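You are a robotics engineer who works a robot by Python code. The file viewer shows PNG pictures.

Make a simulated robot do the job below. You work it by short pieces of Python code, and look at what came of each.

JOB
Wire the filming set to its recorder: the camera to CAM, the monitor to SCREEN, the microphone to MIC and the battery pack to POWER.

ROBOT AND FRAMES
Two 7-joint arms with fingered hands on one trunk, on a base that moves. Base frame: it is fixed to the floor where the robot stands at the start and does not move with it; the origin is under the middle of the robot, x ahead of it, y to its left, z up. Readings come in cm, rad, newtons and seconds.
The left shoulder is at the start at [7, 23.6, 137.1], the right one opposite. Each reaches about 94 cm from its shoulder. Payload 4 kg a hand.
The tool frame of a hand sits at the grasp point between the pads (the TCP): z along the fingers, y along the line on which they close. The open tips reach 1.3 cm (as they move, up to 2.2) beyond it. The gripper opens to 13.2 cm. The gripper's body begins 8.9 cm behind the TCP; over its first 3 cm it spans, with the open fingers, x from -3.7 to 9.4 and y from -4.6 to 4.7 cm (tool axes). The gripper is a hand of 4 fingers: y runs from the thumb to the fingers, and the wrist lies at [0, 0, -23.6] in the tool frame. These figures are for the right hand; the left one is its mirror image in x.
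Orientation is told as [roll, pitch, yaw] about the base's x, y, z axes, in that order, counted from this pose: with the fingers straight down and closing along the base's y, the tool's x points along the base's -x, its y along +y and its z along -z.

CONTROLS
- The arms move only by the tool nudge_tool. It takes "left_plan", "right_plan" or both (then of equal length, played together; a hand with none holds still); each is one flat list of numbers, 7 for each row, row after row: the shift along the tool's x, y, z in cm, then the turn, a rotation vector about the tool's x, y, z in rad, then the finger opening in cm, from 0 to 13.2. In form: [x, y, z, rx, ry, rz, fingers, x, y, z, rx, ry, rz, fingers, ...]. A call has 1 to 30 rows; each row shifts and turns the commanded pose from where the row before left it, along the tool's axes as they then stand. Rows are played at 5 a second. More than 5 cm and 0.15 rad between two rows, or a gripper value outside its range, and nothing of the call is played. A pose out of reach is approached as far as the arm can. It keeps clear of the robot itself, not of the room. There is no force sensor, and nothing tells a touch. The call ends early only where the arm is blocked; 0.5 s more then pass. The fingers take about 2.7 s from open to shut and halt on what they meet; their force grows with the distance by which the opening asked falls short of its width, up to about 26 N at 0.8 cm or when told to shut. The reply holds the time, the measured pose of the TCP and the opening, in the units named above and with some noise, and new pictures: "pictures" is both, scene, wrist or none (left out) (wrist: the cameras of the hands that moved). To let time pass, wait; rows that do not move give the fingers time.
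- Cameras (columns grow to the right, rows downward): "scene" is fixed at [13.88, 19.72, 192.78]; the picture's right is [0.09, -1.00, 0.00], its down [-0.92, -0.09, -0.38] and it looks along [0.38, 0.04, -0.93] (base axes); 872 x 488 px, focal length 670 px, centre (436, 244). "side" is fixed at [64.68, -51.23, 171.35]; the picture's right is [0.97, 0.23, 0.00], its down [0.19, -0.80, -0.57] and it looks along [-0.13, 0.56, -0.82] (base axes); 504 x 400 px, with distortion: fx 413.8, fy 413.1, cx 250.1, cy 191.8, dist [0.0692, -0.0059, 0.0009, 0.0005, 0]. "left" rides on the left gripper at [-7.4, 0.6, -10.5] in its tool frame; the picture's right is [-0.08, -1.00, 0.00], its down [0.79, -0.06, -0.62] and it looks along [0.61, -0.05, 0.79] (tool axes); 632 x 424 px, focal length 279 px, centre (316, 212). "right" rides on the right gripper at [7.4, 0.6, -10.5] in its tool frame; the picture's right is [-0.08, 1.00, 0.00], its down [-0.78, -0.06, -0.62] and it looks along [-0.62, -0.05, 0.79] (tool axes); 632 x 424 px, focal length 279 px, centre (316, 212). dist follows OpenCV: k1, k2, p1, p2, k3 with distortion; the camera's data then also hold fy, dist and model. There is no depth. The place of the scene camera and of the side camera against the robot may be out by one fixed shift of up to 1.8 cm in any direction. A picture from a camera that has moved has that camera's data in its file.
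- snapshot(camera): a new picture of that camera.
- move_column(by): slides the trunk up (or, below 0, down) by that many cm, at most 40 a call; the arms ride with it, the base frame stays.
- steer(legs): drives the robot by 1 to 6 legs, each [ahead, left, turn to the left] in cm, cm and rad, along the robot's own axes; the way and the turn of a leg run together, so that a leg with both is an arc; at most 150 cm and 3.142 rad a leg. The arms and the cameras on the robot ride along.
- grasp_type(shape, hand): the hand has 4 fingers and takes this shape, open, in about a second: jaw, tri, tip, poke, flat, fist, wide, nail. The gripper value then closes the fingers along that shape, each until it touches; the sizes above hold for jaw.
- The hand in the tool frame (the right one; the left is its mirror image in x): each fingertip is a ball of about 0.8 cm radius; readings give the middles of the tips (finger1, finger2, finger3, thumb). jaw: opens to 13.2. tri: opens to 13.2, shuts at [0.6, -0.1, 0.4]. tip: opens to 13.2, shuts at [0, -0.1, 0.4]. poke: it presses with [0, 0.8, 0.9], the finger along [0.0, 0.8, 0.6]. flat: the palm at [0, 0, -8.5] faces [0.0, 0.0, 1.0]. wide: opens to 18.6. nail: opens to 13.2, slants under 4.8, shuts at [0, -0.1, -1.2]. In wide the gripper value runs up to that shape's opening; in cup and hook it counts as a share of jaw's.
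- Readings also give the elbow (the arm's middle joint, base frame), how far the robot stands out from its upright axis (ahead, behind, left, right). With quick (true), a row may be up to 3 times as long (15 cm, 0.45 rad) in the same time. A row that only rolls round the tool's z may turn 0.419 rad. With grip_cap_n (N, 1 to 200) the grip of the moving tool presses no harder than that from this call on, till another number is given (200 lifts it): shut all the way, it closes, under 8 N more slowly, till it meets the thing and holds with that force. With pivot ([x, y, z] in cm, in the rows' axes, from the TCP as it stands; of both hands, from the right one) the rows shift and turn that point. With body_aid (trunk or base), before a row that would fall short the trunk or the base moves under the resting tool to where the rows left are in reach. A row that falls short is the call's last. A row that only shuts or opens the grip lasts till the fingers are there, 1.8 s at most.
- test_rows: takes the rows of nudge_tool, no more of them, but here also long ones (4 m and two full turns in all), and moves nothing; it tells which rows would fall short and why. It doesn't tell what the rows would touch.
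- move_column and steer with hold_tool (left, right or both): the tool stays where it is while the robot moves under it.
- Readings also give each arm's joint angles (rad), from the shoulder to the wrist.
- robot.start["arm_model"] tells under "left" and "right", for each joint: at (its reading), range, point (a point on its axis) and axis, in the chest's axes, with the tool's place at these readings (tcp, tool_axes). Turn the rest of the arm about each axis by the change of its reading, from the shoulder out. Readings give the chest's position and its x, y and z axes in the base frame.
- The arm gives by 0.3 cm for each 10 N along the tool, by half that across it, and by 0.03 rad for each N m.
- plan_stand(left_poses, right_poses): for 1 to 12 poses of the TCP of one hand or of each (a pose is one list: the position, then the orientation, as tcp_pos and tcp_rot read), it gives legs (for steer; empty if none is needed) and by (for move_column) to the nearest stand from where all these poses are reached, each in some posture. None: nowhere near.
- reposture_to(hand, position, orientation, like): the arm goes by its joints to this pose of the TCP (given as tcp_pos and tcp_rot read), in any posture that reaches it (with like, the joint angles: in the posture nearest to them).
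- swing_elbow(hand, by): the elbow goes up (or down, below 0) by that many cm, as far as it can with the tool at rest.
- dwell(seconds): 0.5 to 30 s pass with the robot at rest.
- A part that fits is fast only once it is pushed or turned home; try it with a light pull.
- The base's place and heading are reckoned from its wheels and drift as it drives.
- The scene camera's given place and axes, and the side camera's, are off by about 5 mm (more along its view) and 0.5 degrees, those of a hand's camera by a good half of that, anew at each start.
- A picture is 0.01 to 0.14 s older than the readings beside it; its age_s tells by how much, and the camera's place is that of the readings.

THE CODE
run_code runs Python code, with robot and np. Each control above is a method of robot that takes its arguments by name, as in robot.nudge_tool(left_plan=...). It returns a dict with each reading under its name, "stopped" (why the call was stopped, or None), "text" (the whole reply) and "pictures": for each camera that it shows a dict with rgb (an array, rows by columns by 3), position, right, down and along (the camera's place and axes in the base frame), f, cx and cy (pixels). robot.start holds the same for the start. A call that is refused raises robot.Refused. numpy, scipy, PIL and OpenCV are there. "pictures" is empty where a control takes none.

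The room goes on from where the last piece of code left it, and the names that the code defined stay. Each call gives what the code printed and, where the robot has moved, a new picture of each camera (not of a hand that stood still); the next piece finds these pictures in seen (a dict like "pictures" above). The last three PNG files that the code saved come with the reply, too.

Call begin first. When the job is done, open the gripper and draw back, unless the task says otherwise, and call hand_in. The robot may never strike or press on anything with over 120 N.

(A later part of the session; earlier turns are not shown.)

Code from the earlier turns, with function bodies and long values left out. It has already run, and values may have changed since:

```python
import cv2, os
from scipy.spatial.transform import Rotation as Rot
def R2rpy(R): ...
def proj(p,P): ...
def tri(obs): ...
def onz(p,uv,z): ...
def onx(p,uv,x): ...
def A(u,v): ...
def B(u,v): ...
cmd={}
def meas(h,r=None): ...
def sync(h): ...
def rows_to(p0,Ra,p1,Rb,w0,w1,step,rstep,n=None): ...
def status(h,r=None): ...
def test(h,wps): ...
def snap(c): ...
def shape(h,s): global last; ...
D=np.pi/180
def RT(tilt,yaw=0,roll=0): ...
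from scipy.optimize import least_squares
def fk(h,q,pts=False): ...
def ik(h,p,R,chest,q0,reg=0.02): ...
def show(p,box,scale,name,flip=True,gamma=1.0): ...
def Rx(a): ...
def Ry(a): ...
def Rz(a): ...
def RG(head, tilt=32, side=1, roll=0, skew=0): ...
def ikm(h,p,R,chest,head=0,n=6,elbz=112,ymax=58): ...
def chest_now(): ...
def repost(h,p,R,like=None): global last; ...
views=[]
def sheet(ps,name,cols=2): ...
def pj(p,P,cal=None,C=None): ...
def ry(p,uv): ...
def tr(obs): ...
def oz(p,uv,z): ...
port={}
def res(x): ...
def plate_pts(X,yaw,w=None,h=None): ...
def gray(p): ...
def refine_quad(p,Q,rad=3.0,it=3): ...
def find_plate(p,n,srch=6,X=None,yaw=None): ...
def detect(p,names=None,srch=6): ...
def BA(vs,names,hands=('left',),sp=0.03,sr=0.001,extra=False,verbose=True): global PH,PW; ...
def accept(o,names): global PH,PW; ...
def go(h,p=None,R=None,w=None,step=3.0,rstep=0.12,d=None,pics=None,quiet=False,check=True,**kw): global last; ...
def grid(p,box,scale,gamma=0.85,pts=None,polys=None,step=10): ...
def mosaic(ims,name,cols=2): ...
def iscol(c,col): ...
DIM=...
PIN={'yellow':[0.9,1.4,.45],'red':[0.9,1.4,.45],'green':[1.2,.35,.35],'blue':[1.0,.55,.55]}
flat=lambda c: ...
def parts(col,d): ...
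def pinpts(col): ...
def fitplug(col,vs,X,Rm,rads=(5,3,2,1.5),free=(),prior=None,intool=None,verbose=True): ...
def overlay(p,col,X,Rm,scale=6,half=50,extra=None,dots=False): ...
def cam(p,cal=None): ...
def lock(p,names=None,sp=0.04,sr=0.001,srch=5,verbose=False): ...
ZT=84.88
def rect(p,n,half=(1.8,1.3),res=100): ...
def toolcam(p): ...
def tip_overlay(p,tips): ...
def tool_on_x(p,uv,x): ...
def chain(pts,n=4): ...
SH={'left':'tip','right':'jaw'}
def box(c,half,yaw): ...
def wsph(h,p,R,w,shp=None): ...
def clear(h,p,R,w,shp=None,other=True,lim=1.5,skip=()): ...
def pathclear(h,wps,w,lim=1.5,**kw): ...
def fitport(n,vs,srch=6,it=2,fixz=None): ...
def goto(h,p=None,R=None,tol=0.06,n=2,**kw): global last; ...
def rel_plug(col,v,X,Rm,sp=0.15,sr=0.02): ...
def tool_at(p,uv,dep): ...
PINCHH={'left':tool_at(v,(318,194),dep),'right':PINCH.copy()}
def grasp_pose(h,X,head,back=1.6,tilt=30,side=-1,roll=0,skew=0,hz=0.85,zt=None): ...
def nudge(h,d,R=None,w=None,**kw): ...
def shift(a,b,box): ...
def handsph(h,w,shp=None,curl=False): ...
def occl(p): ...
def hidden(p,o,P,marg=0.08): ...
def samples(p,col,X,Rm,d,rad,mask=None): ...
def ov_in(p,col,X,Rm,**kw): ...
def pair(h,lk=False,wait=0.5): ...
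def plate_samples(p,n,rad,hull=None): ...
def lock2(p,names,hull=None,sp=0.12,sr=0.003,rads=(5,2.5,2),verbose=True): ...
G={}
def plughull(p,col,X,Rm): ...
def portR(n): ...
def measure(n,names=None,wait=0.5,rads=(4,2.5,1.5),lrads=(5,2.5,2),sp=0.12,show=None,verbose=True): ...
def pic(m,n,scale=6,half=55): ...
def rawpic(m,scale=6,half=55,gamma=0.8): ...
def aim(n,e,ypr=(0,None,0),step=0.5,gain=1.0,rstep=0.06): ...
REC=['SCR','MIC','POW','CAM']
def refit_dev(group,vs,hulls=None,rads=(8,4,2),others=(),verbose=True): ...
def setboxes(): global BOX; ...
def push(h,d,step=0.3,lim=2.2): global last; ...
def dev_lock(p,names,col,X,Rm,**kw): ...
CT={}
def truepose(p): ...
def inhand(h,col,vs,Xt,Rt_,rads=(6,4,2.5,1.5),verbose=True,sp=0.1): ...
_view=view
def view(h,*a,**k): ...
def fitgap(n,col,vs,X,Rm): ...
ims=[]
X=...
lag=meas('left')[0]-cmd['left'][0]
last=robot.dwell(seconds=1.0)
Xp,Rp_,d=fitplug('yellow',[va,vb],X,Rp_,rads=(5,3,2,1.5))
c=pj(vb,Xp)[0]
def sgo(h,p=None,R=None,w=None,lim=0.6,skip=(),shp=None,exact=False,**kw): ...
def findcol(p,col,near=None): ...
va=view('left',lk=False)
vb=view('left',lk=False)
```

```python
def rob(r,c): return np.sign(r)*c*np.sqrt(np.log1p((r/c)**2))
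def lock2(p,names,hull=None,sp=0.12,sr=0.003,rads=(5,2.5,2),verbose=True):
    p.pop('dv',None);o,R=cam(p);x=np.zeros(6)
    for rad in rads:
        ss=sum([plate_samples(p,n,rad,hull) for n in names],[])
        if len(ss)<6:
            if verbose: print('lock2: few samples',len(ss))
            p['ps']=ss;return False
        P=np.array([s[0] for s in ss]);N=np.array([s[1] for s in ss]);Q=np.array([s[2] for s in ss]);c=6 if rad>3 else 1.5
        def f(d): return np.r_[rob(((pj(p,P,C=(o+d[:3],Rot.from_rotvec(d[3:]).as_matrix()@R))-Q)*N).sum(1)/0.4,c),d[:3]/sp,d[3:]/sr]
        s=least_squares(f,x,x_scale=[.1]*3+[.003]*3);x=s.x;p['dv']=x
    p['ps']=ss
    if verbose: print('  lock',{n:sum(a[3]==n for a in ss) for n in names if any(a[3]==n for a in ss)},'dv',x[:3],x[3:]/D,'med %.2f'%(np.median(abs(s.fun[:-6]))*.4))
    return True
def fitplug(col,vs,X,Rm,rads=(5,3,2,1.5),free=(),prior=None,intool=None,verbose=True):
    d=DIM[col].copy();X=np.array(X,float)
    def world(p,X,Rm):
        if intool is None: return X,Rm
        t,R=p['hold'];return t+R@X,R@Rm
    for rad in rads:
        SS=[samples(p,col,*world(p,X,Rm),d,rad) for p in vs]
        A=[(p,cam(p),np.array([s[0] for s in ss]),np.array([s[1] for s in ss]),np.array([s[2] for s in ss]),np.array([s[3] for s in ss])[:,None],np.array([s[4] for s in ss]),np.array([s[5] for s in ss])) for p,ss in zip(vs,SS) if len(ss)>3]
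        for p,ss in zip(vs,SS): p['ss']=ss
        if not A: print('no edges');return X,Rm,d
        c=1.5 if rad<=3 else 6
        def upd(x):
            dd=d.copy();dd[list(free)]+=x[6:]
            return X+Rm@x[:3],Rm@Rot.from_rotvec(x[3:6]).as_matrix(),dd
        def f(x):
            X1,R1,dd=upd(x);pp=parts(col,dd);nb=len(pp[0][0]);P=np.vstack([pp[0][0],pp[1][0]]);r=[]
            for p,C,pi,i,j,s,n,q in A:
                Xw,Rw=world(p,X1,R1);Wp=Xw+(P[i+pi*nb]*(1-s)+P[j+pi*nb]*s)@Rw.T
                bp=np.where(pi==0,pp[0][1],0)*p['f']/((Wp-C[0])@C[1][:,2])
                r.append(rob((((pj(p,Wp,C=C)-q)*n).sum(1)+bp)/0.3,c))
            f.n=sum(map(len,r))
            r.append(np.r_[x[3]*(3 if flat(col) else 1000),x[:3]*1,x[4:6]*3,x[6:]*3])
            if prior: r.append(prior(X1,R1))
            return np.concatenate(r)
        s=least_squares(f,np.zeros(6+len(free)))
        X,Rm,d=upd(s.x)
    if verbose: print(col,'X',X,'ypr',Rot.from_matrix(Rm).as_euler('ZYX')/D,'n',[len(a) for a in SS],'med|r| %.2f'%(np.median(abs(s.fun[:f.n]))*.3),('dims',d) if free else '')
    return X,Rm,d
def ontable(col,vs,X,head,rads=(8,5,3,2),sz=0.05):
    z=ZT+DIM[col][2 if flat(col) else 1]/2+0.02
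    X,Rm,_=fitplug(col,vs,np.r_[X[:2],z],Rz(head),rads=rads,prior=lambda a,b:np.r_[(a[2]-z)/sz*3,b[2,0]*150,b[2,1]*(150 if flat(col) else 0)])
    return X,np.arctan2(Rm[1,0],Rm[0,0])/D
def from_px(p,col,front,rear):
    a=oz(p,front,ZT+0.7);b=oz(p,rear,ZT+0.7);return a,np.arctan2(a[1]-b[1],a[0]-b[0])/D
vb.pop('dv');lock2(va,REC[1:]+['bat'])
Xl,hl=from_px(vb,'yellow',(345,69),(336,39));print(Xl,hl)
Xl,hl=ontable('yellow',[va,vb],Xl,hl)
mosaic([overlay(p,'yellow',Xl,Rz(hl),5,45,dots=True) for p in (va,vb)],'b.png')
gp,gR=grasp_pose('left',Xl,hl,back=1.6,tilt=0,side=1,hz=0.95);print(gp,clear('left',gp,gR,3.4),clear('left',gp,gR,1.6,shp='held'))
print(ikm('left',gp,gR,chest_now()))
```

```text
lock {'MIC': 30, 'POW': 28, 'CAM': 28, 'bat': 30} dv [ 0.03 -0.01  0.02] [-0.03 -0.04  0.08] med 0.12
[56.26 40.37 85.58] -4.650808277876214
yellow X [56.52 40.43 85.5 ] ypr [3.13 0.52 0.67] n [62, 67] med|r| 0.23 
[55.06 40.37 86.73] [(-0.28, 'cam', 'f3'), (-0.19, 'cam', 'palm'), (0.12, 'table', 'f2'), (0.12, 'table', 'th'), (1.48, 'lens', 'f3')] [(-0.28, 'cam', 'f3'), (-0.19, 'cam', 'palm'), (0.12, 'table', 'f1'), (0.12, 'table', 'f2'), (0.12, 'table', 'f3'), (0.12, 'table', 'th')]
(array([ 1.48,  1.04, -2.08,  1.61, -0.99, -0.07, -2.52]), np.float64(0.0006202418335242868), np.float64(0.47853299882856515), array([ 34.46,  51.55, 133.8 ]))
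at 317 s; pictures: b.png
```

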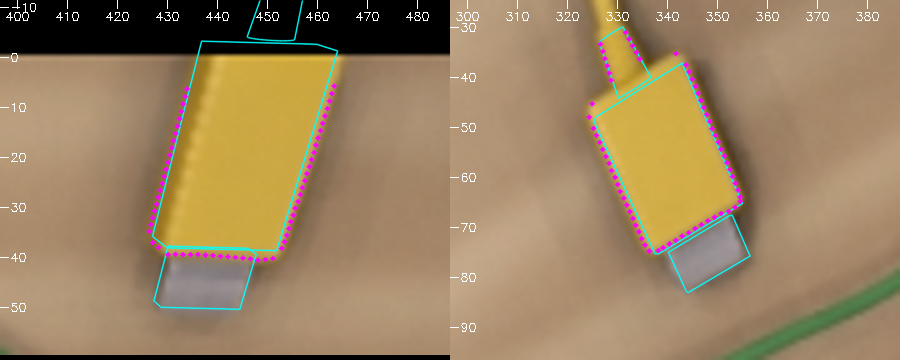

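```python
gp,gR=grasp_pose('left',Xl,hl,back=1.4,tilt=-3,side=1,skew=-13,hz=0.97);print(gp,clear('left',gp,gR,3.4),clear('left',gp,gR,1.6,shp='held'))
sgo('left',(57,33,106),RG(90,0,1),w=3.6)
sgo('left',gp+[1,-2,14],gR)
sgo('left',gp+[0,0,3],gR,exact=True,lim=0.3);v=view('left',lk=False)
Xl,hl=ontable('yellow',[v],Xl,hl)
mosaic([overlay(v,'yellow',Xl,Rz(hl),5,70,dots=True)],'b.png',1)
```

```text
[55.31 40.34 86.74] [(0.14, 'table', 'f2'), (0.14, 'table', 'th'), (1.01, 'cam', 'palm'), (1.16, 'cam', 'f3')] [(0.02, 'table', 'f1'), (0.14, 'table', 'f2'), (0.14, 'table', 'th'), (0.26, 'table', 'f3'), (1.01, 'cam', 'palm'), (1.16, 'cam', 'f3')]
left t 318.9 pos [ 57.06  33.02 106.28] rot [-0.004, -0.005, 1.567] w 3.65 err [0.06 0.02 0.28] rerr [ 0.3 -0.2 -0.2] elb [35.04, 49.39, 146.6] q [2.101, 0.93, -2.283, 1.911, -1.211, 0.194, -0.67]  
left t 322.8 pos [ 56.35  38.43 101.01] rot [0.004, 0.054, -0.173] w 3.65 err [0.04 0.09 0.27] rerr [ 0.2  0.1 -0.1] elb [34.68, 50.79, 143.37] q [1.962, 0.99, -2.292, 1.778, -1.196, 0.152, -2.581]  
left t 326.4 pos [55.26 40.27 89.75] rot [-0.003, 0.052, -0.171] w 3.65 err [-0.05 -0.07  0.01] rerr [-0.2  0.   0.1] elb [35.79, 50.81, 137.08] q [1.653, 0.995, -2.229, 1.637, -1.023, 0.031, -2.686]  
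yellow X [56.33 40.39 85.47] ypr [ 1.89  0.33 -0.4 ] n [89] med|r| 0.12
at 327 s; pictures: scene, left, side, b.png
```

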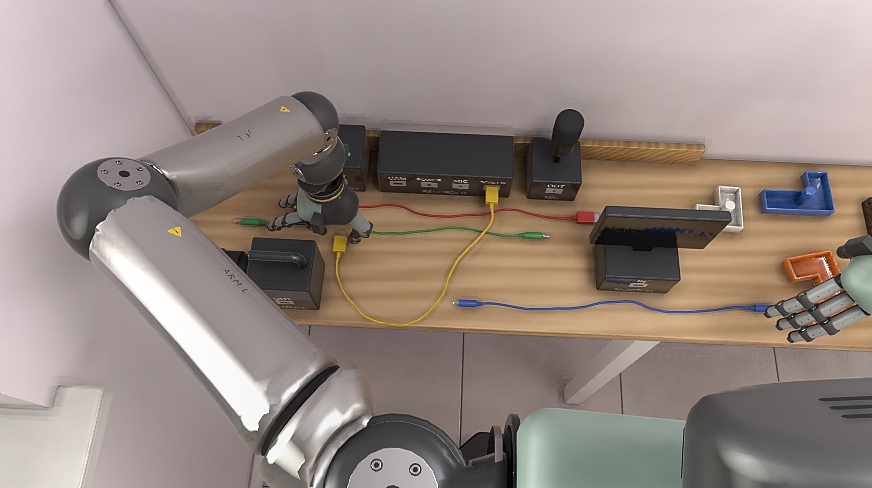

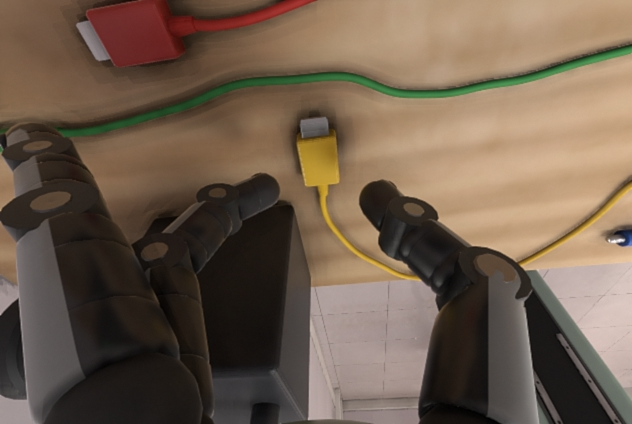

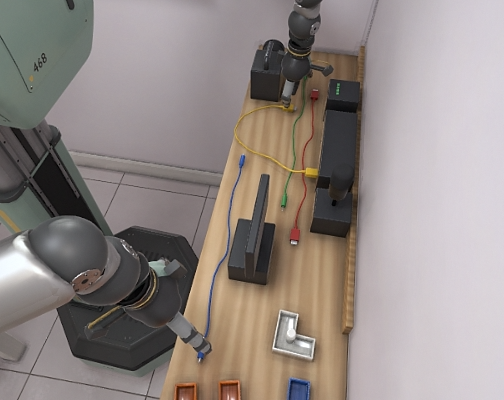

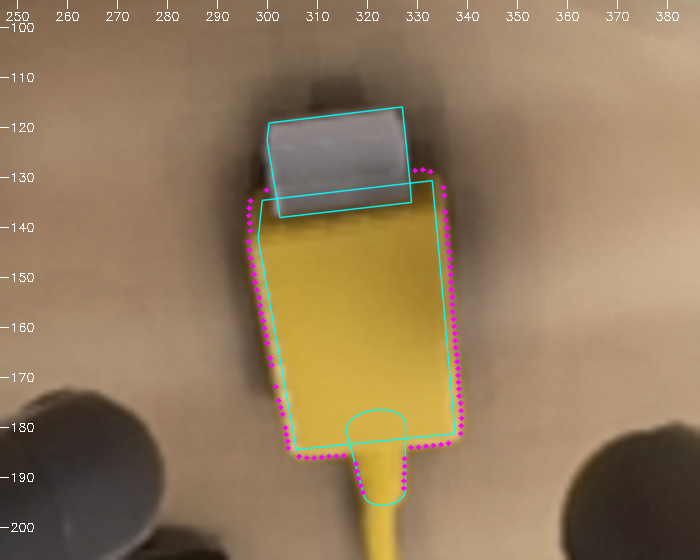

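```python
def grab(h,col,X,head,back=1.6,tilt=30,side=-1,roll=0,skew=0,hz=0.93,wopen=None,v=None):
    """from a hover pose whose view v gave X, head: go down, close"""
    gp,gR=grasp_pose(h,X,head,back,tilt,side,roll,skew,hz)
    t,Rt=truepose(v)
    go(h,cmd[h][0]+(gp-t),gR@Rt.T@cmd[h][1],step=0.8,quiet=True)
    v1=view(h,lk=False);X1,h1=ontable(col,[v1],X,head,rads=(5,3,2));t,Rt=truepose(v1)
    e=Rz(h1).T@(t+Rt@PINCHH[h]-X1);print('pinch in plug',e,'lag',meas(h)[0]-cmd[h][0])
    if abs(e[1])>0.25: push(h,Rz(h1)@[0,-e[1],0])
    go(h,w=DIM[col][1]+0.3,quiet=True);go(h,w=0,quiet=True)
    v2=view(h,lk=False);t,Rt=truepose(v2);G.update(h=h,col=col,X=Rt.T@(X1-t),R=Rt.T@Rz(h1),back=back);status(h)
    return v1,v2
v1,v2=grab('left','yellow',Xl,hl,back=1.4,tilt=-3,side=1,skew=-13,v=v)
nudge('left',(0,-1.5,4),step=1);v3=view('left',lk=False)
mosaic([grid(p,(240,120,400,250),3) for p in (v1,v2,v3)],'b.png',3)
```

```text
yellow X [56.34 40.35 85.48] ypr [ 1.81  0.63 -0.11] n [92] med|r| 0.17 
pinch in plug [-1.4   0.03  0.43] lag [0.02 0.02 0.1 ]
left t 331.4 pos [55.35 40.32 87.07] rot [-0.005, 0.048, -0.198] w 1.53 err [0.12 0.   0.42] rerr [-0.4 -0.1 -0.3] elb [36.43, 50.42, 135.59] q [1.588, 0.965, -2.236, 1.587, -0.96, 0.021, -2.723]  
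left t 332.8 pos [55.22 38.88 90.8 ] rot [-0.003, 0.05, -0.2] w 1.41 err [-0.01  0.06  0.15] rerr [-0.2 -0.1 -0.4] elb [35.74, 50.86, 137.35] q [1.663, 0.99, -2.208, 1.679, -1.051, 0.016, -2.672]
at 333 s; pictures: scene, left, side, b.png
```

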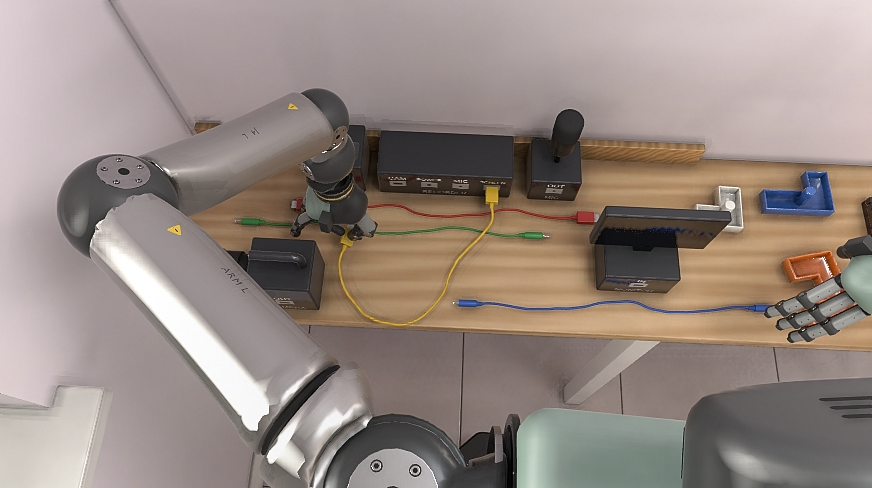

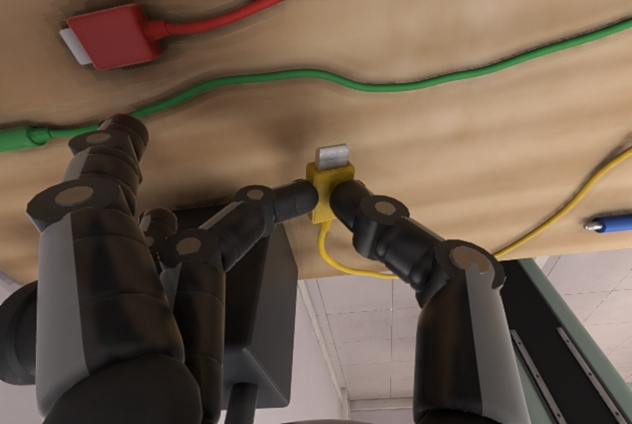

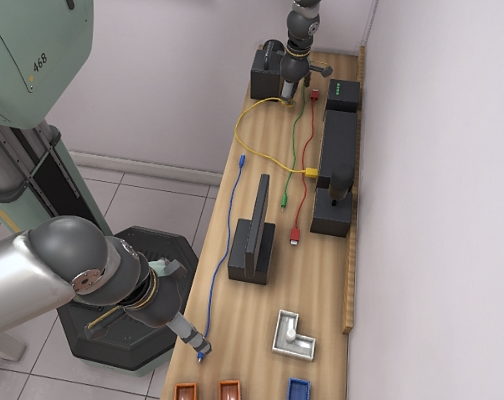

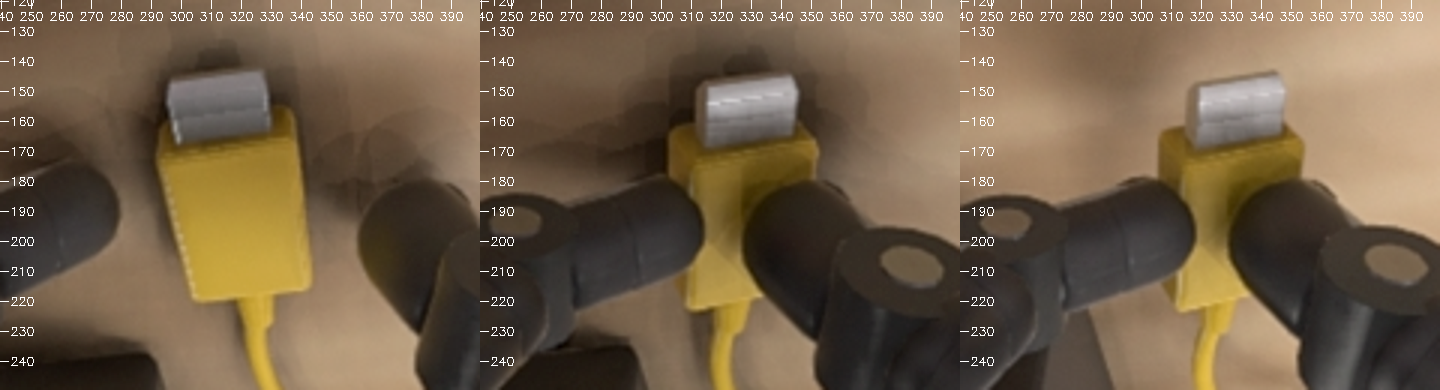

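```python
v4=view('left',lk=False,wait=2);v5=view('left',lk=False,wait=2);print(last['left_width'],last['left_fingertips'])
mosaic([grid(p,(270,130,380,240),5) for p in (v4,v5)],'b.png',2)
```

```text
1.41 [[-2.31, 7.84, 0.38], [-0.01, 0.81, 0.3], [2.31, 7.83, 0.4], [0.0, -1.39, 0.22]]
at 337 s; pictures: scene, side, b.png
```

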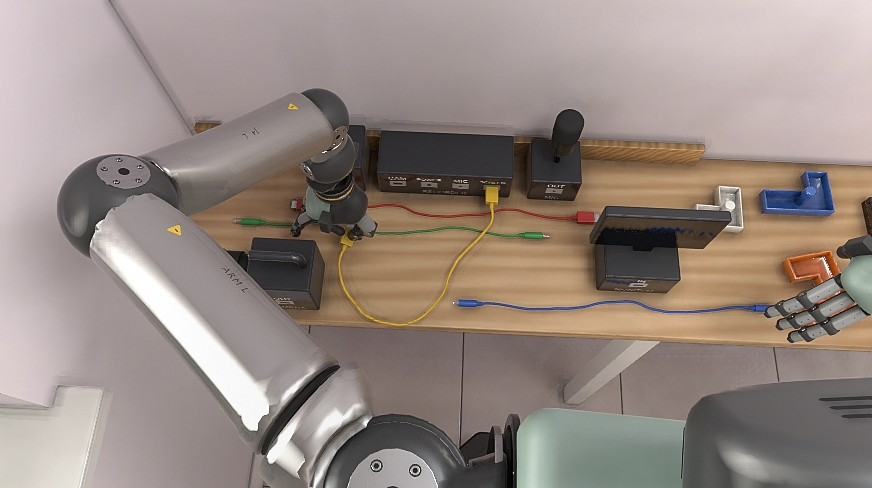

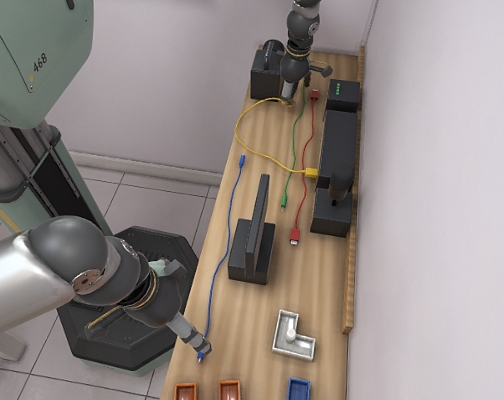

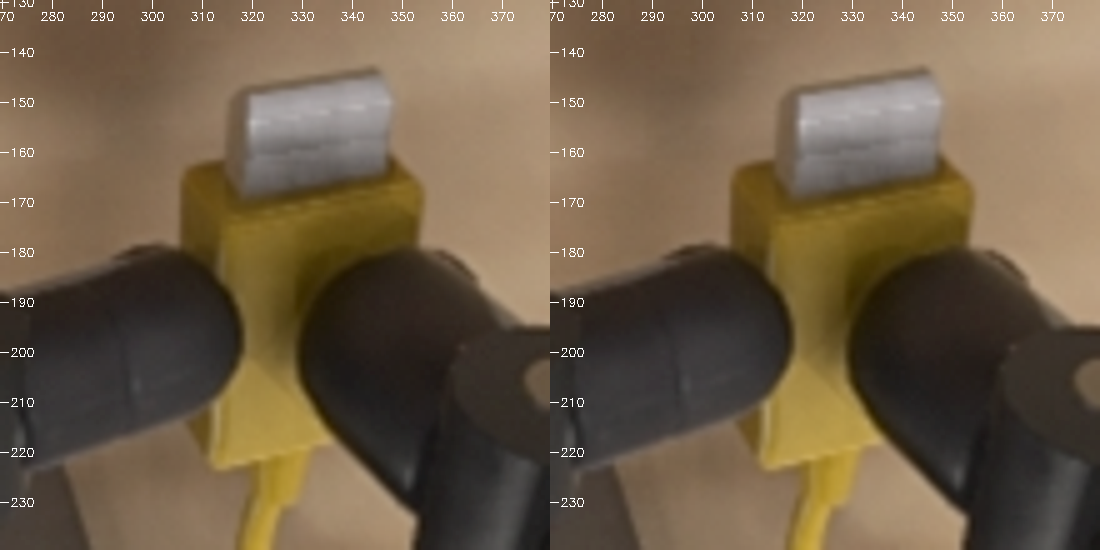

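```python
sgo('left',(53,30,91),RG(20,0,1),step=1.5,rstep=0.1)
sgo('left',(50,24,92),RG(100,0,1),step=1.5,rstep=0.1);v4=view('left',lk=False)
sgo('left',(48.5,16,92),RG(180,0,1),step=1.5,rstep=0.1);v5=view('left',lk=False)
sheet([v4,v5],'a.png')
```

```text
Traceback (most recent call last):
  File "code63", line 2, in <module>
    sgo('left',(53,30,91),RG(20,0,1),step=1.5,rstep=0.1)
    ~~~^^^^^^^^^^^^^^^^^^^^^^^^^^^^^^^^^^^^^^^^^^^^^^^^^
  File "code58", line 7, in sgo
    if c: raise RuntimeError('clearance %s'%c)
          ^^^^^^^^^^^^^^^^^^^^^^^^^^^^^^^^^^^^
RuntimeError: clearance [(-0.86, 'cam', 'f3')]
at 337 s; pictures: none, as the robot has not moved
```

```python
sgo('left',(54.5,30,91),step=1.5)
sgo('left',(50,24,92),RG(100,0,1),step=1.5,rstep=0.1);v4=view('left',lk=False)
sgo('left',(48.5,16,92),RG(180,0,1),step=1.5,rstep=0.1);v5=view('left',lk=False)
sheet([v4,v5],'a.png')
```

```text
left t 339.1 pos [54.33 30.1  91.04] rot [-0.002, 0.048, -0.2] w 1.4 err [-0.17  0.1   0.04] rerr [-0.2 -0.2 -0.4] elb [39.38, 47.72, 137.01] q [1.63, 0.857, -2.149, 1.796, -1.075, -0.045, -2.431]  
left t 343.5 pos [49.93 23.89 92.01] rot [0.004, -0.002, 1.741] w 1.4 err [-0.07 -0.11  0.01] rerr [ 0.1  0.2 -0.2] elb [38.56, 47.95, 133.93] q [1.473, 0.876, -1.92, 2.019, -1.21, -0.239, -0.291]  
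left t 347.6 pos [48.33 15.94 92.02] rot [0.0, -0.002, 3.13] w 1.4 err [-0.17 -0.06  0.02] rerr [ 0.   0.1 -0.7] elb [43.25, 42.18, 132.8] q [1.459, 0.663, -1.904, 2.044, -1.246, -0.26, 1.34]
at 348 s; pictures: scene, left, side, a.png
```

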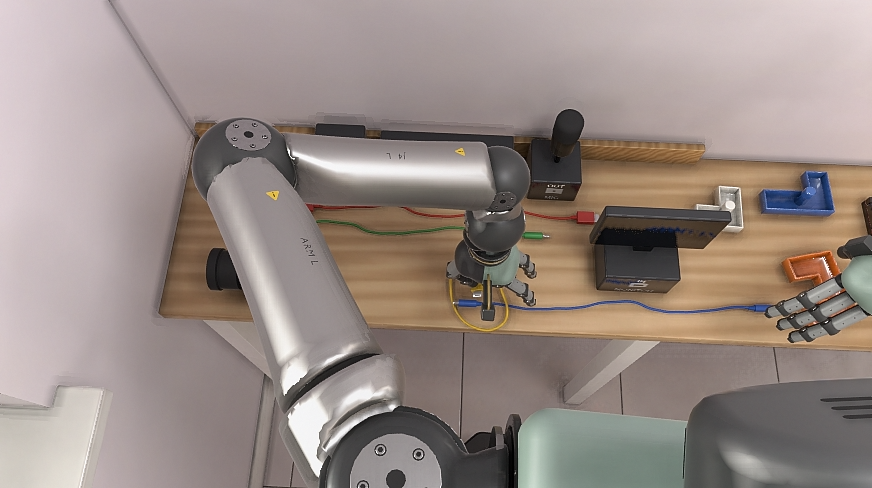

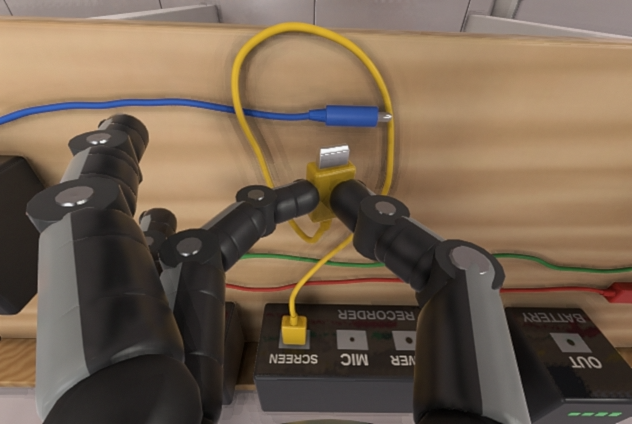

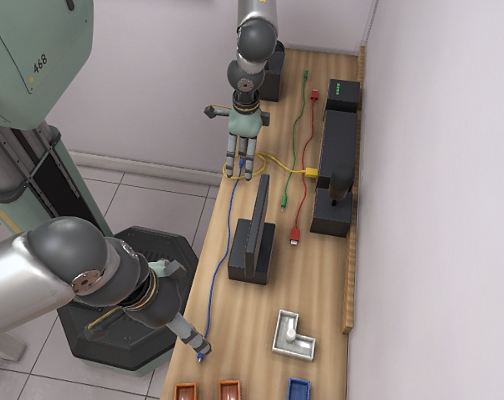

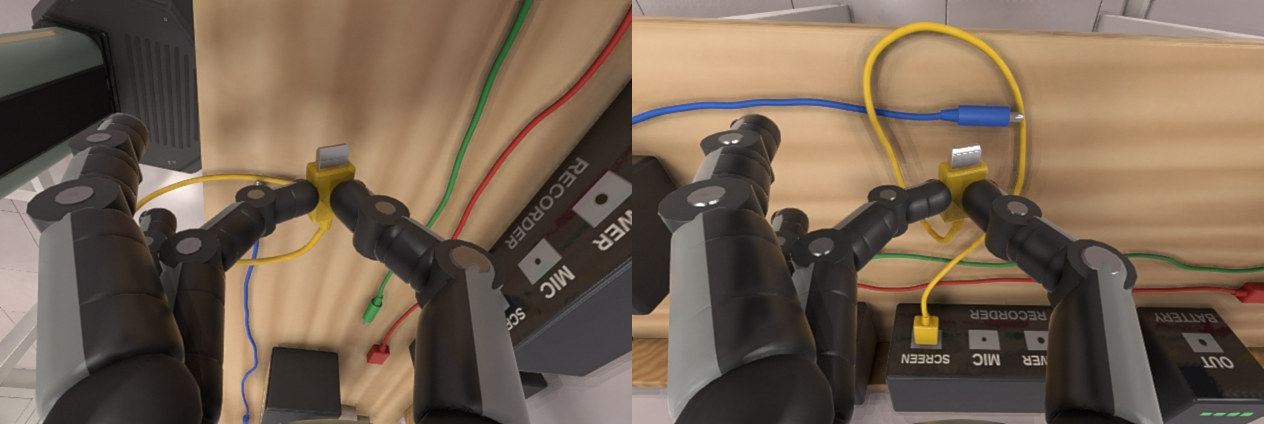

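```python
sgo('left',(50,9,92),RG(225,0,1),step=1.5,rstep=0.08)
sgo('left',(53,4,91),RG(262,0,1),step=1.5,rstep=0.08);v5=view('left',lk=False)
```

```text
left t 350.6 pos [49.9   9.13 92.15] rot [0.0, 0.002, -2.363] w 1.4 err [-0.1   0.13  0.15] rerr [ 0.1 -0.1 -0.4] elb [46.83, 35.32, 133.12] q [1.489, 0.445, -1.916, 1.934, -1.239, -0.208, 2.246]  
Traceback (most recent call last):
  File "code65", line 3, in <module>
    sgo('left',(53,4,91),RG(262,0,1),step=1.5,rstep=0.08);v5=view('left',lk=False)
    ~~~^^^^^^^^^^^^^^^^^^^^^^^^^^^^^^^^^^^^^^^^^^^^^^^^^^
  File "code58", line 7, in sgo
    if c: raise RuntimeError('clearance %s'%c)
          ^^^^^^^^^^^^^^^^^^^^^^^^^^^^^^^^^^^^
RuntimeError: clearance [(0.01, 'screen', 'palm'), (0.18, 'screen', 'f1'), (0.28, 'screen', 'wrist')]
at 351 s; pictures: scene, left, side
```

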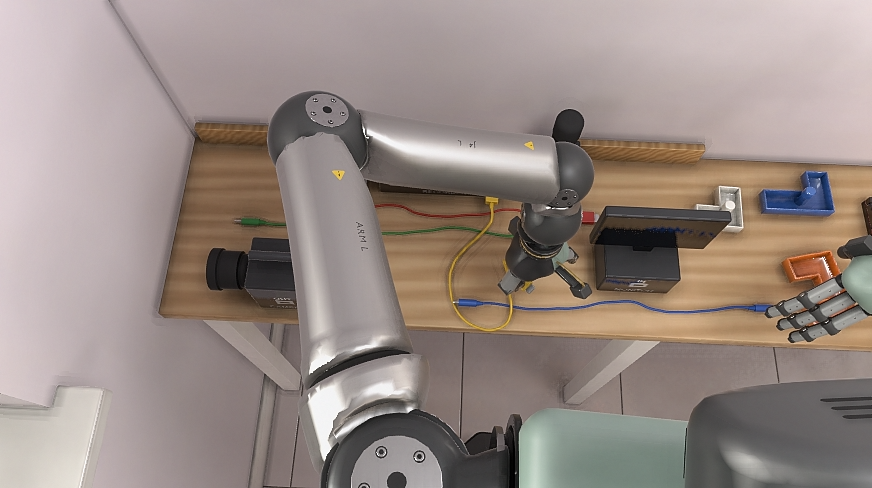

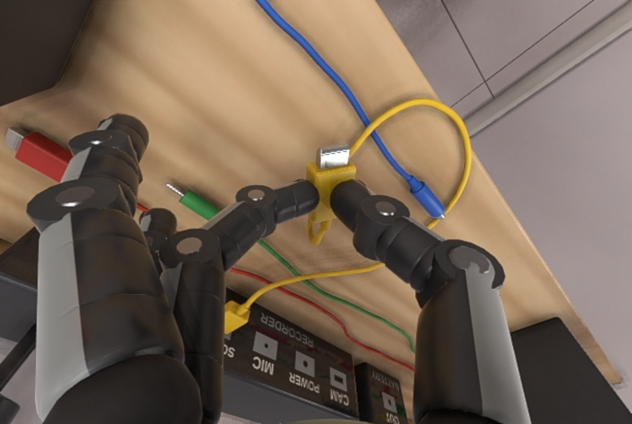

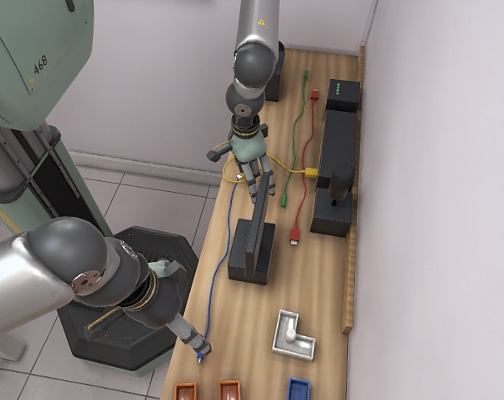

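```python
sgo('left',(50.8,6,91),RG(258,0,1),step=1.5,rstep=0.08,lim=1.0);v5=view('left',lk=False)
```

```text
left t 352.7 pos [50.55  6.09 91.09] rot [0.002, 0.004, -1.788] w 1.4 err [-0.25  0.09  0.09] rerr [ 0.2 -0.2 -0.4] elb [47.18, 32.96, 130.95] q [1.408, 0.367, -1.847, 1.829, -1.285, -0.237, 2.805]
at 353 s; pictures: scene, left, side
```

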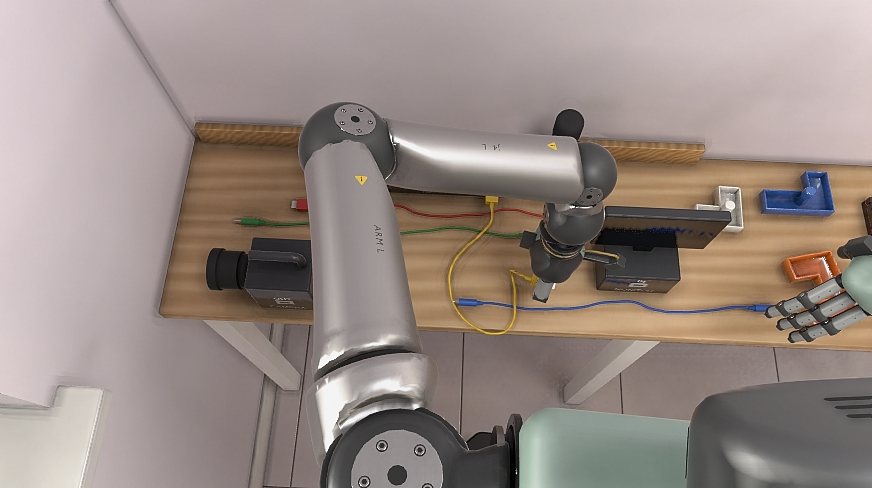

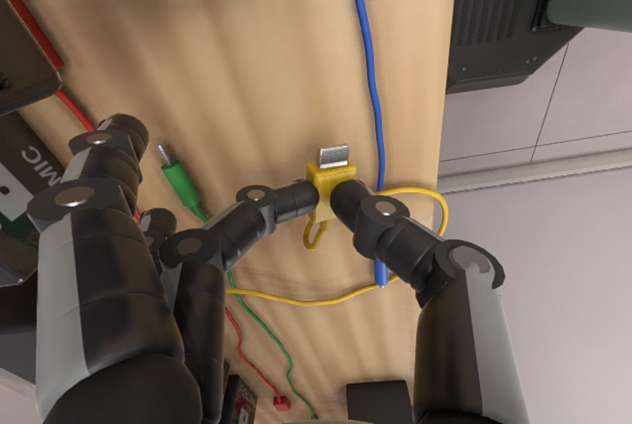

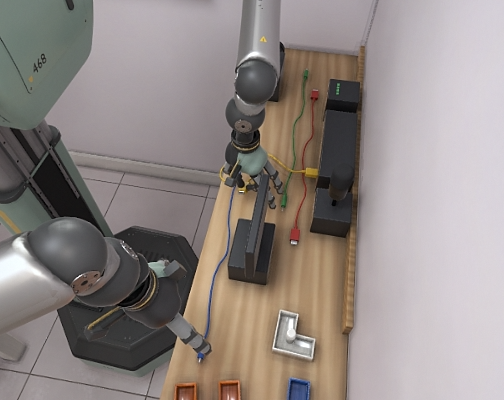

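```python
sgo('left',(51.3,5.5,87.25),step=0.8,lim=0.2);v5=view('left',lk=False)
go('left',w=3.6,quiet=True);v6=view('left',lk=False)
nudge('left',(0,0.5,5),step=1.2);v7=view('left',lk=False)
sheet([v5,v6,v7],'a.png')
```

```text
left t 354.5 pos [51.21  5.44 87.33] rot [0.001, 0.004, -1.79] w 1.4 err [-0.09 -0.06  0.08] rerr [ 0.2 -0.1 -0.6] elb [47.6, 31.82, 128.94] q [1.367, 0.328, -1.897, 1.737, -1.213, -0.26, 2.745]  
left t 358.1 pos [51.02  6.07 92.27] rot [0.003, 0.002, -1.79] w 3.49 err [-0.28  0.07  0.02] rerr [ 0.1 -0.2 -0.6] elb [47.65, 32.98, 131.37] q [1.44, 0.372, -1.834, 1.845, -1.302, -0.206, 2.813]
at 359 s; pictures: scene, left, side, a.png
```

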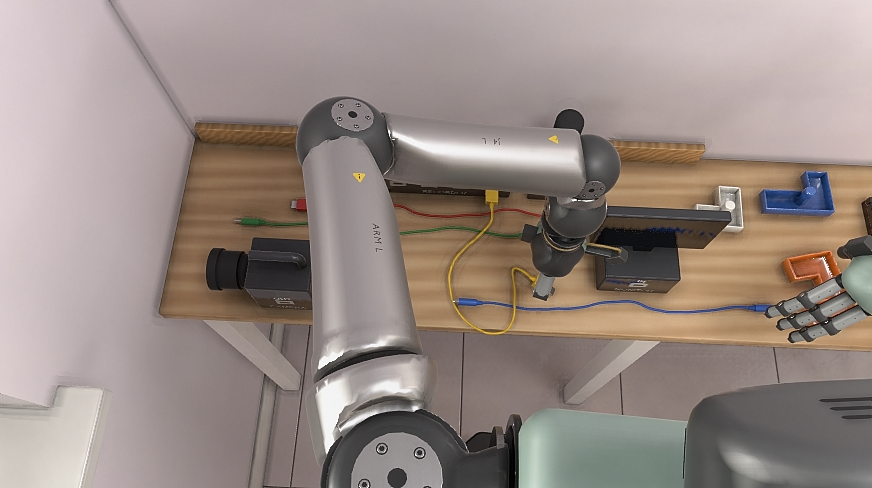

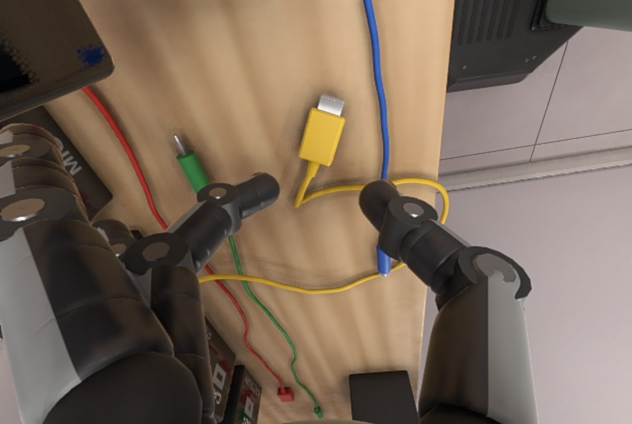

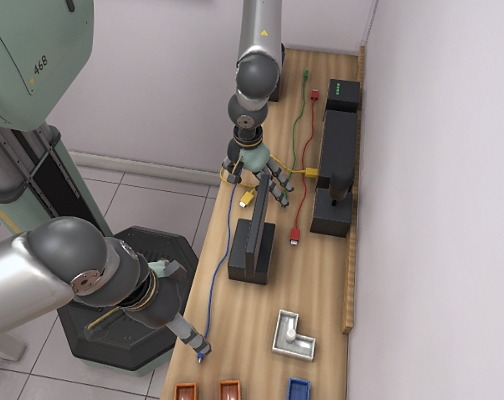

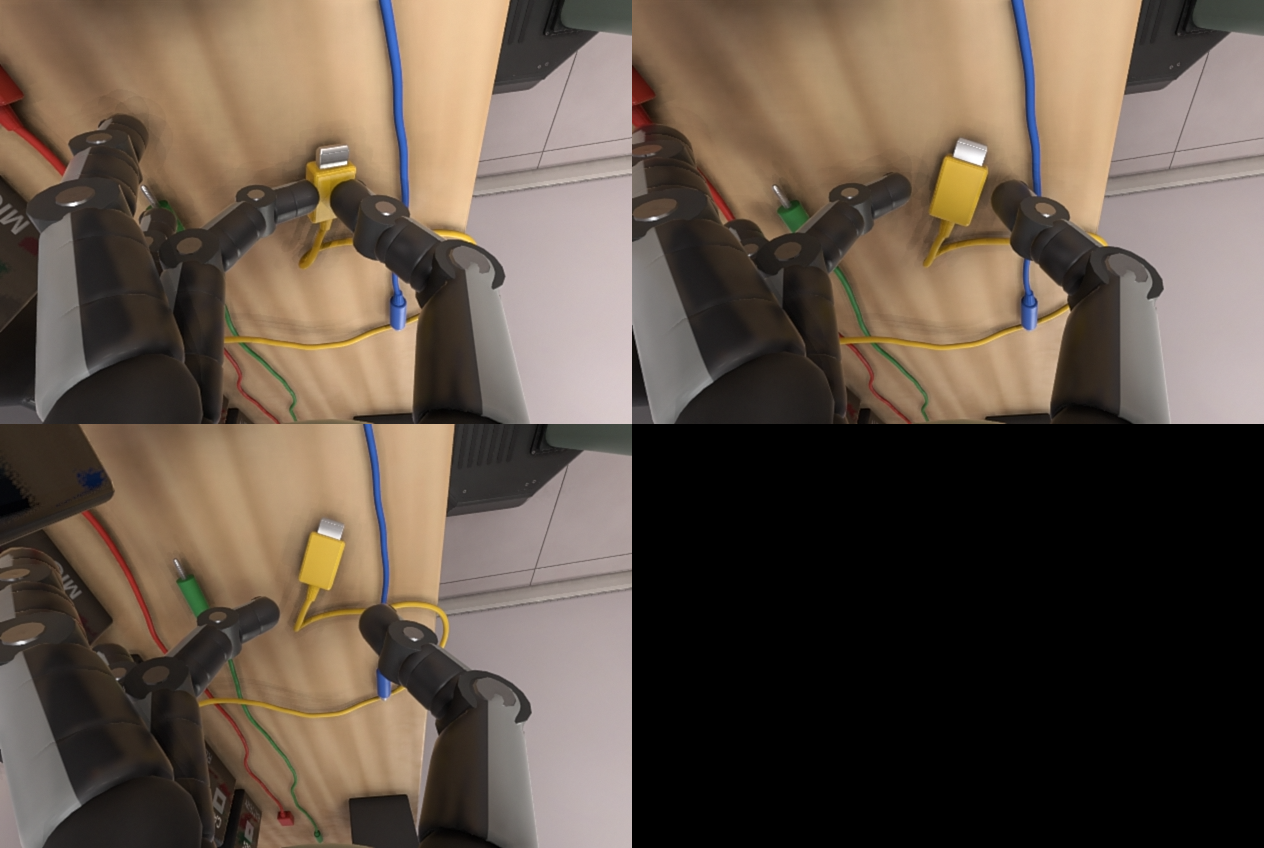

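```python
Xl,hl=from_px(v7,'yellow',(328,112),(315,163));print(Xl,hl)
Xl,Rl,_=fitplug('yellow',[v6,v7],Xl,Rz(hl),rads=(8,6,4,2.5,1.5));hl=np.arctan2(Rl[1,0],Rl[0,0])/D
mosaic([overlay(p,'yellow',Xl,Rl,5,55,dots=True) for p in (v6,v7)],'b.png')
sgo('left',(50,11,97),RG(170,0,1));sgo('left',(50,11,97),RG(hl,20,-1))
gp,gR=grasp_pose('left',Xl,hl,back=1.6,tilt=30,side=-1,hz=0.93);print(gp,clear('left',gp,gR,3.4))
sgo('left',gp+[0,0,3],gR,exact=True,lim=0.3);v=view('left',lk=False)
Xl,Rl,_=fitplug('yellow',[v6,v7,v],Xl,Rl,rads=(6,4,2.5,1.5))
mosaic([overlay(v,'yellow',Xl,Rl,5,70,dots=True)],'a.png',1)
```

```text
[50.15  4.36 85.58] -110.80829735149332
yellow X [50.16  4.33 85.69] ypr [-114.4    15.08   -6.12] n [115, 108] med|r| 0.11 
Traceback (most recent call last):
  File "code68", line 5, in <module>
    sgo('left',(50,11,97),RG(170,0,1));sgo('left',(50,11,97),RG(hl,20,-1))
    ~~~^^^^^^^^^^^^^^^^^^^^^^^^^^^^^^^
  File "code58", line 7, in sgo
    if c: raise RuntimeError('clearance %s'%c)
          ^^^^^^^^^^^^^^^^^^^^^^^^^^^^^^^^^^^^
RuntimeError: clearance [(-1.36, 'screen', 'f1'), (-0.44, 'screen', 'f3')]
at 359 s; pictures: b.png
```

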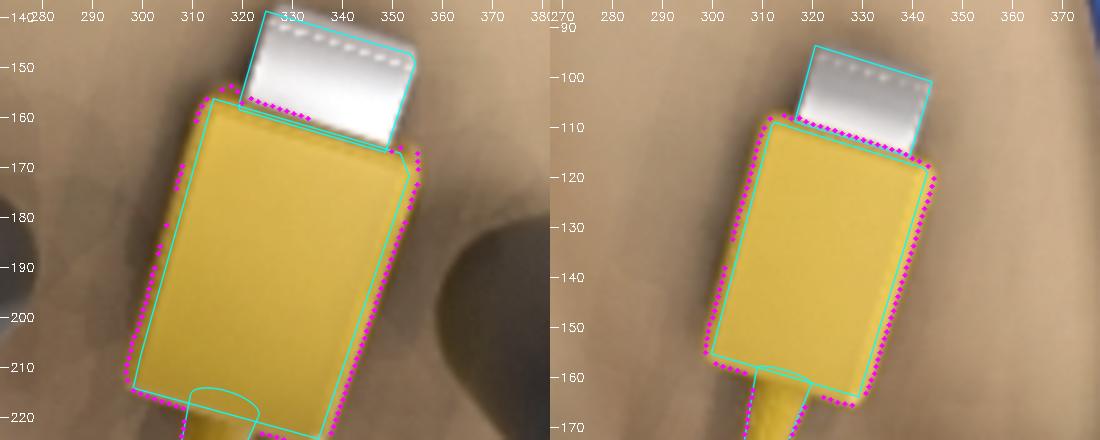

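```python
sgo('left',(49,14,96));sgo('left',(50,14,97),RG(170,0,1));sgo('left',(50,13,97),RG(hl,20,-1))
gR=RG(hl,22,-1,roll=0);c=Xl+Rl@[-1.7,0,0];gp=c-gR@PINCHH['left'];print(c,gp,clear('left',gp,gR,3.4),clear('left',gp,gR,1.6,shp='held'))
sgo('left',gp+[0,0,3],gR,exact=True,lim=0.3);v=view('left',lk=False)
Xl,Rl,_=fitplug('yellow',[v6,v7,v],Xl,Rl,rads=(6,4,2.5,1.5))
mosaic([overlay(v,'yellow',Xl,Rl,5,70,dots=True)],'a.png',1)
```

```text
left t 360.0 pos [48.8  13.93 96.12] rot [0.001, 0.002, -1.79] w 3.49 err [-0.2  -0.07  0.12] rerr [ 0.1 -0.1 -0.6] elb [44.69, 40.62, 136.22] q [1.557, 0.609, -1.899, 2.08, -1.279, -0.178, 2.8]  
left t 363.0 pos [49.77 13.97 97.06] rot [-0.001, 0.003, 2.954] w 3.49 err [-0.23 -0.03  0.06] rerr [ 0.  -0.2 -0.7] elb [44.73, 40.11, 139.05] q [1.658, 0.583, -1.998, 2.072, -1.201, -0.12, 1.265]  
left t 366.8 pos [49.91 13.11 97.22] rot [-0.005, 0.347, 1.132] w 3.49 err [-0.09  0.11  0.22] rerr [-0.  -0.3 -0.6] elb [41.83, 44.97, 140.08] q [1.724, 0.75, -2.143, 2.002, -0.853, 0.159, -0.801]  
[50.83  5.82 86.14] [51.02  6.26 86.92] [(0.42, 'table', 'th'), (0.43, 'table', 'f2'), (1.05, 'table', 'f1')] [(-0.43, 'table', 'f1'), (0.42, 'table', 'th'), (0.43, 'table', 'f2'), (1.29, 'table', 'f3')]
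left t 370.2 pos [51.21  6.26 89.85] rot [0.003, 0.389, 1.153] w 3.49 err [ 0.19  0.   -0.07] rerr [-0.2  0.3  0.4] elb [45.5, 38.76, 134.29] q [1.518, 0.543, -2.115, 1.778, -0.745, 0.122, -0.792]  
yellow X [50.15  4.32 85.69] ypr [-114.57   16.3    -6.83] n [110, 111, 29] med|r| 0.16
at 371 s; pictures: scene, left, side, a.png
```

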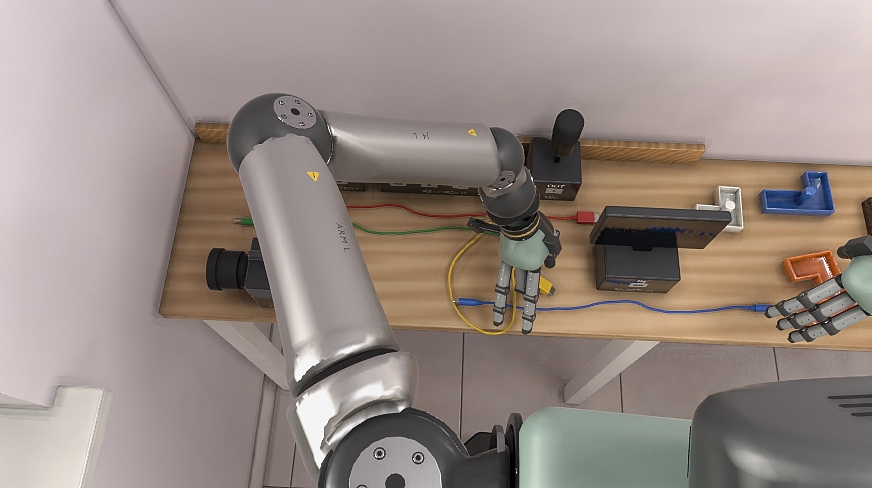

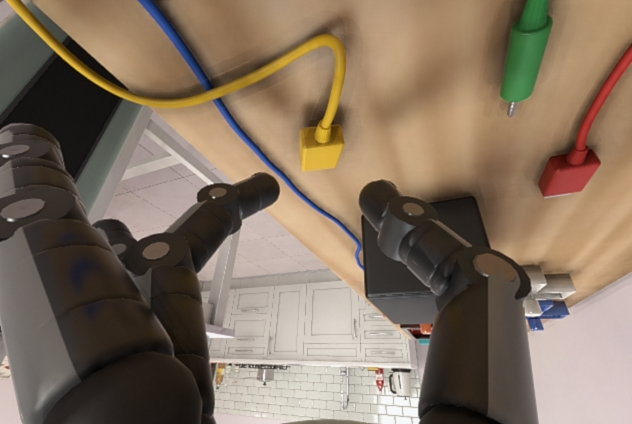

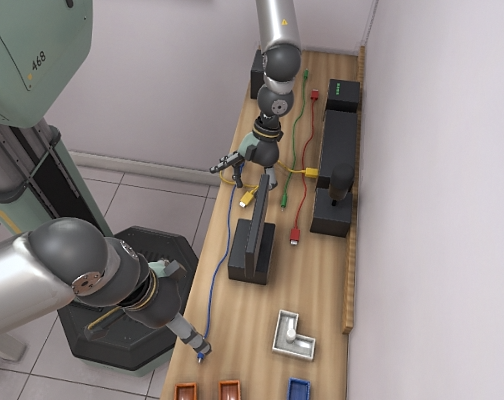

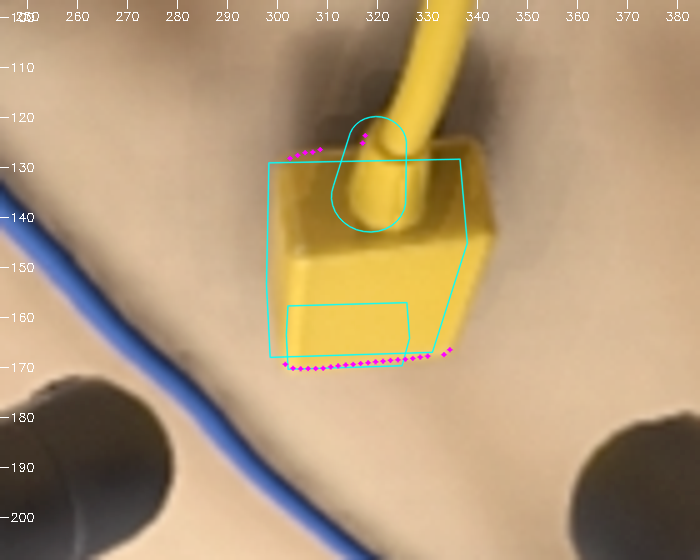

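```python
Xa,Ra=Xl.copy(),Rl.copy()
Xl,Rl,_=fitplug('yellow',[v],Xl+Rl@[0,0.17,0],Rl@Rx(-4),rads=(6,4,2.5,1.5),prior=lambda a,b:np.r_[(a-Xa)/0.2*2,Rot.from_matrix(Ra.T@b).as_rotvec()/0.05*2])
im=overlay(v,'yellow',Xl,Rl,4,60,dots=True)
ypr=Rot.from_matrix(Rl).as_euler('ZYX')/D
gR=Rl@RG(0,22+ypr[1],-1);c=Xl+Rl@[-1.7,0,0];gp=c-gR@PINCHH['left'];print(c,gp,R2rpy(gR)/D,clear('left',gp,gR,3.4),clear('left',gp,gR,1.6,shp='held'))
t,Rt=truepose(v);go('left',cmd['left'][0]+(gp-t),gR@Rt.T@cmd['left'][1],step=0.8,rstep=0.05)
v1=view('left',lk=False);Xa,Ra=Xl.copy(),Rl.copy()
Xl,Rl,_=fitplug('yellow',[v1],Xl,Rl,rads=(6,4,2.5,1.5),prior=lambda a,b:np.r_[(a-Xa)/0.2*2,Rot.from_matrix(Ra.T@b).as_rotvec()/0.05*2])
t,Rt=truepose(v1);print('pinch in plug',Rl.T@(t+Rt@PINCHH['left']-Xl))
mosaic([im,overlay(v1,'yellow',Xl,Rl,4,70,dots=True)],'a.png',2)
```

```text
yellow X [50.2   3.97 85.43] ypr [-114.92   13.09  -11.58] n [88] med|r| 0.15 
[50.9   5.47 85.82] [51.2   5.85 86.59] [12.11 21.3  72.19] [(-0.38, 'table', 'th'), (0.62, 'table', 'f2')] [(-0.21, 'table', 'th'), (0.44, 'table', 'f2'), (0.78, 'table', 'f1')]
left t 372.2 pos [51.33  5.8  87.01] rot [0.199, 0.376, 1.256] w 3.49 err [ 0.33 -0.1   0.33] rerr [-0.4 -0.3  0.4] elb [47.06, 33.96, 132.44] q [1.461, 0.401, -2.121, 1.55, -0.834, 0.307, -0.759]  
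yellow X [50.25  4.12 85.61] ypr [-115.69   13.91  -12.75] n [87] med|r| 0.18 
pinch in plug [-1.59  0.19  0.27]
at 373 s; pictures: scene, left, side, a.png
```

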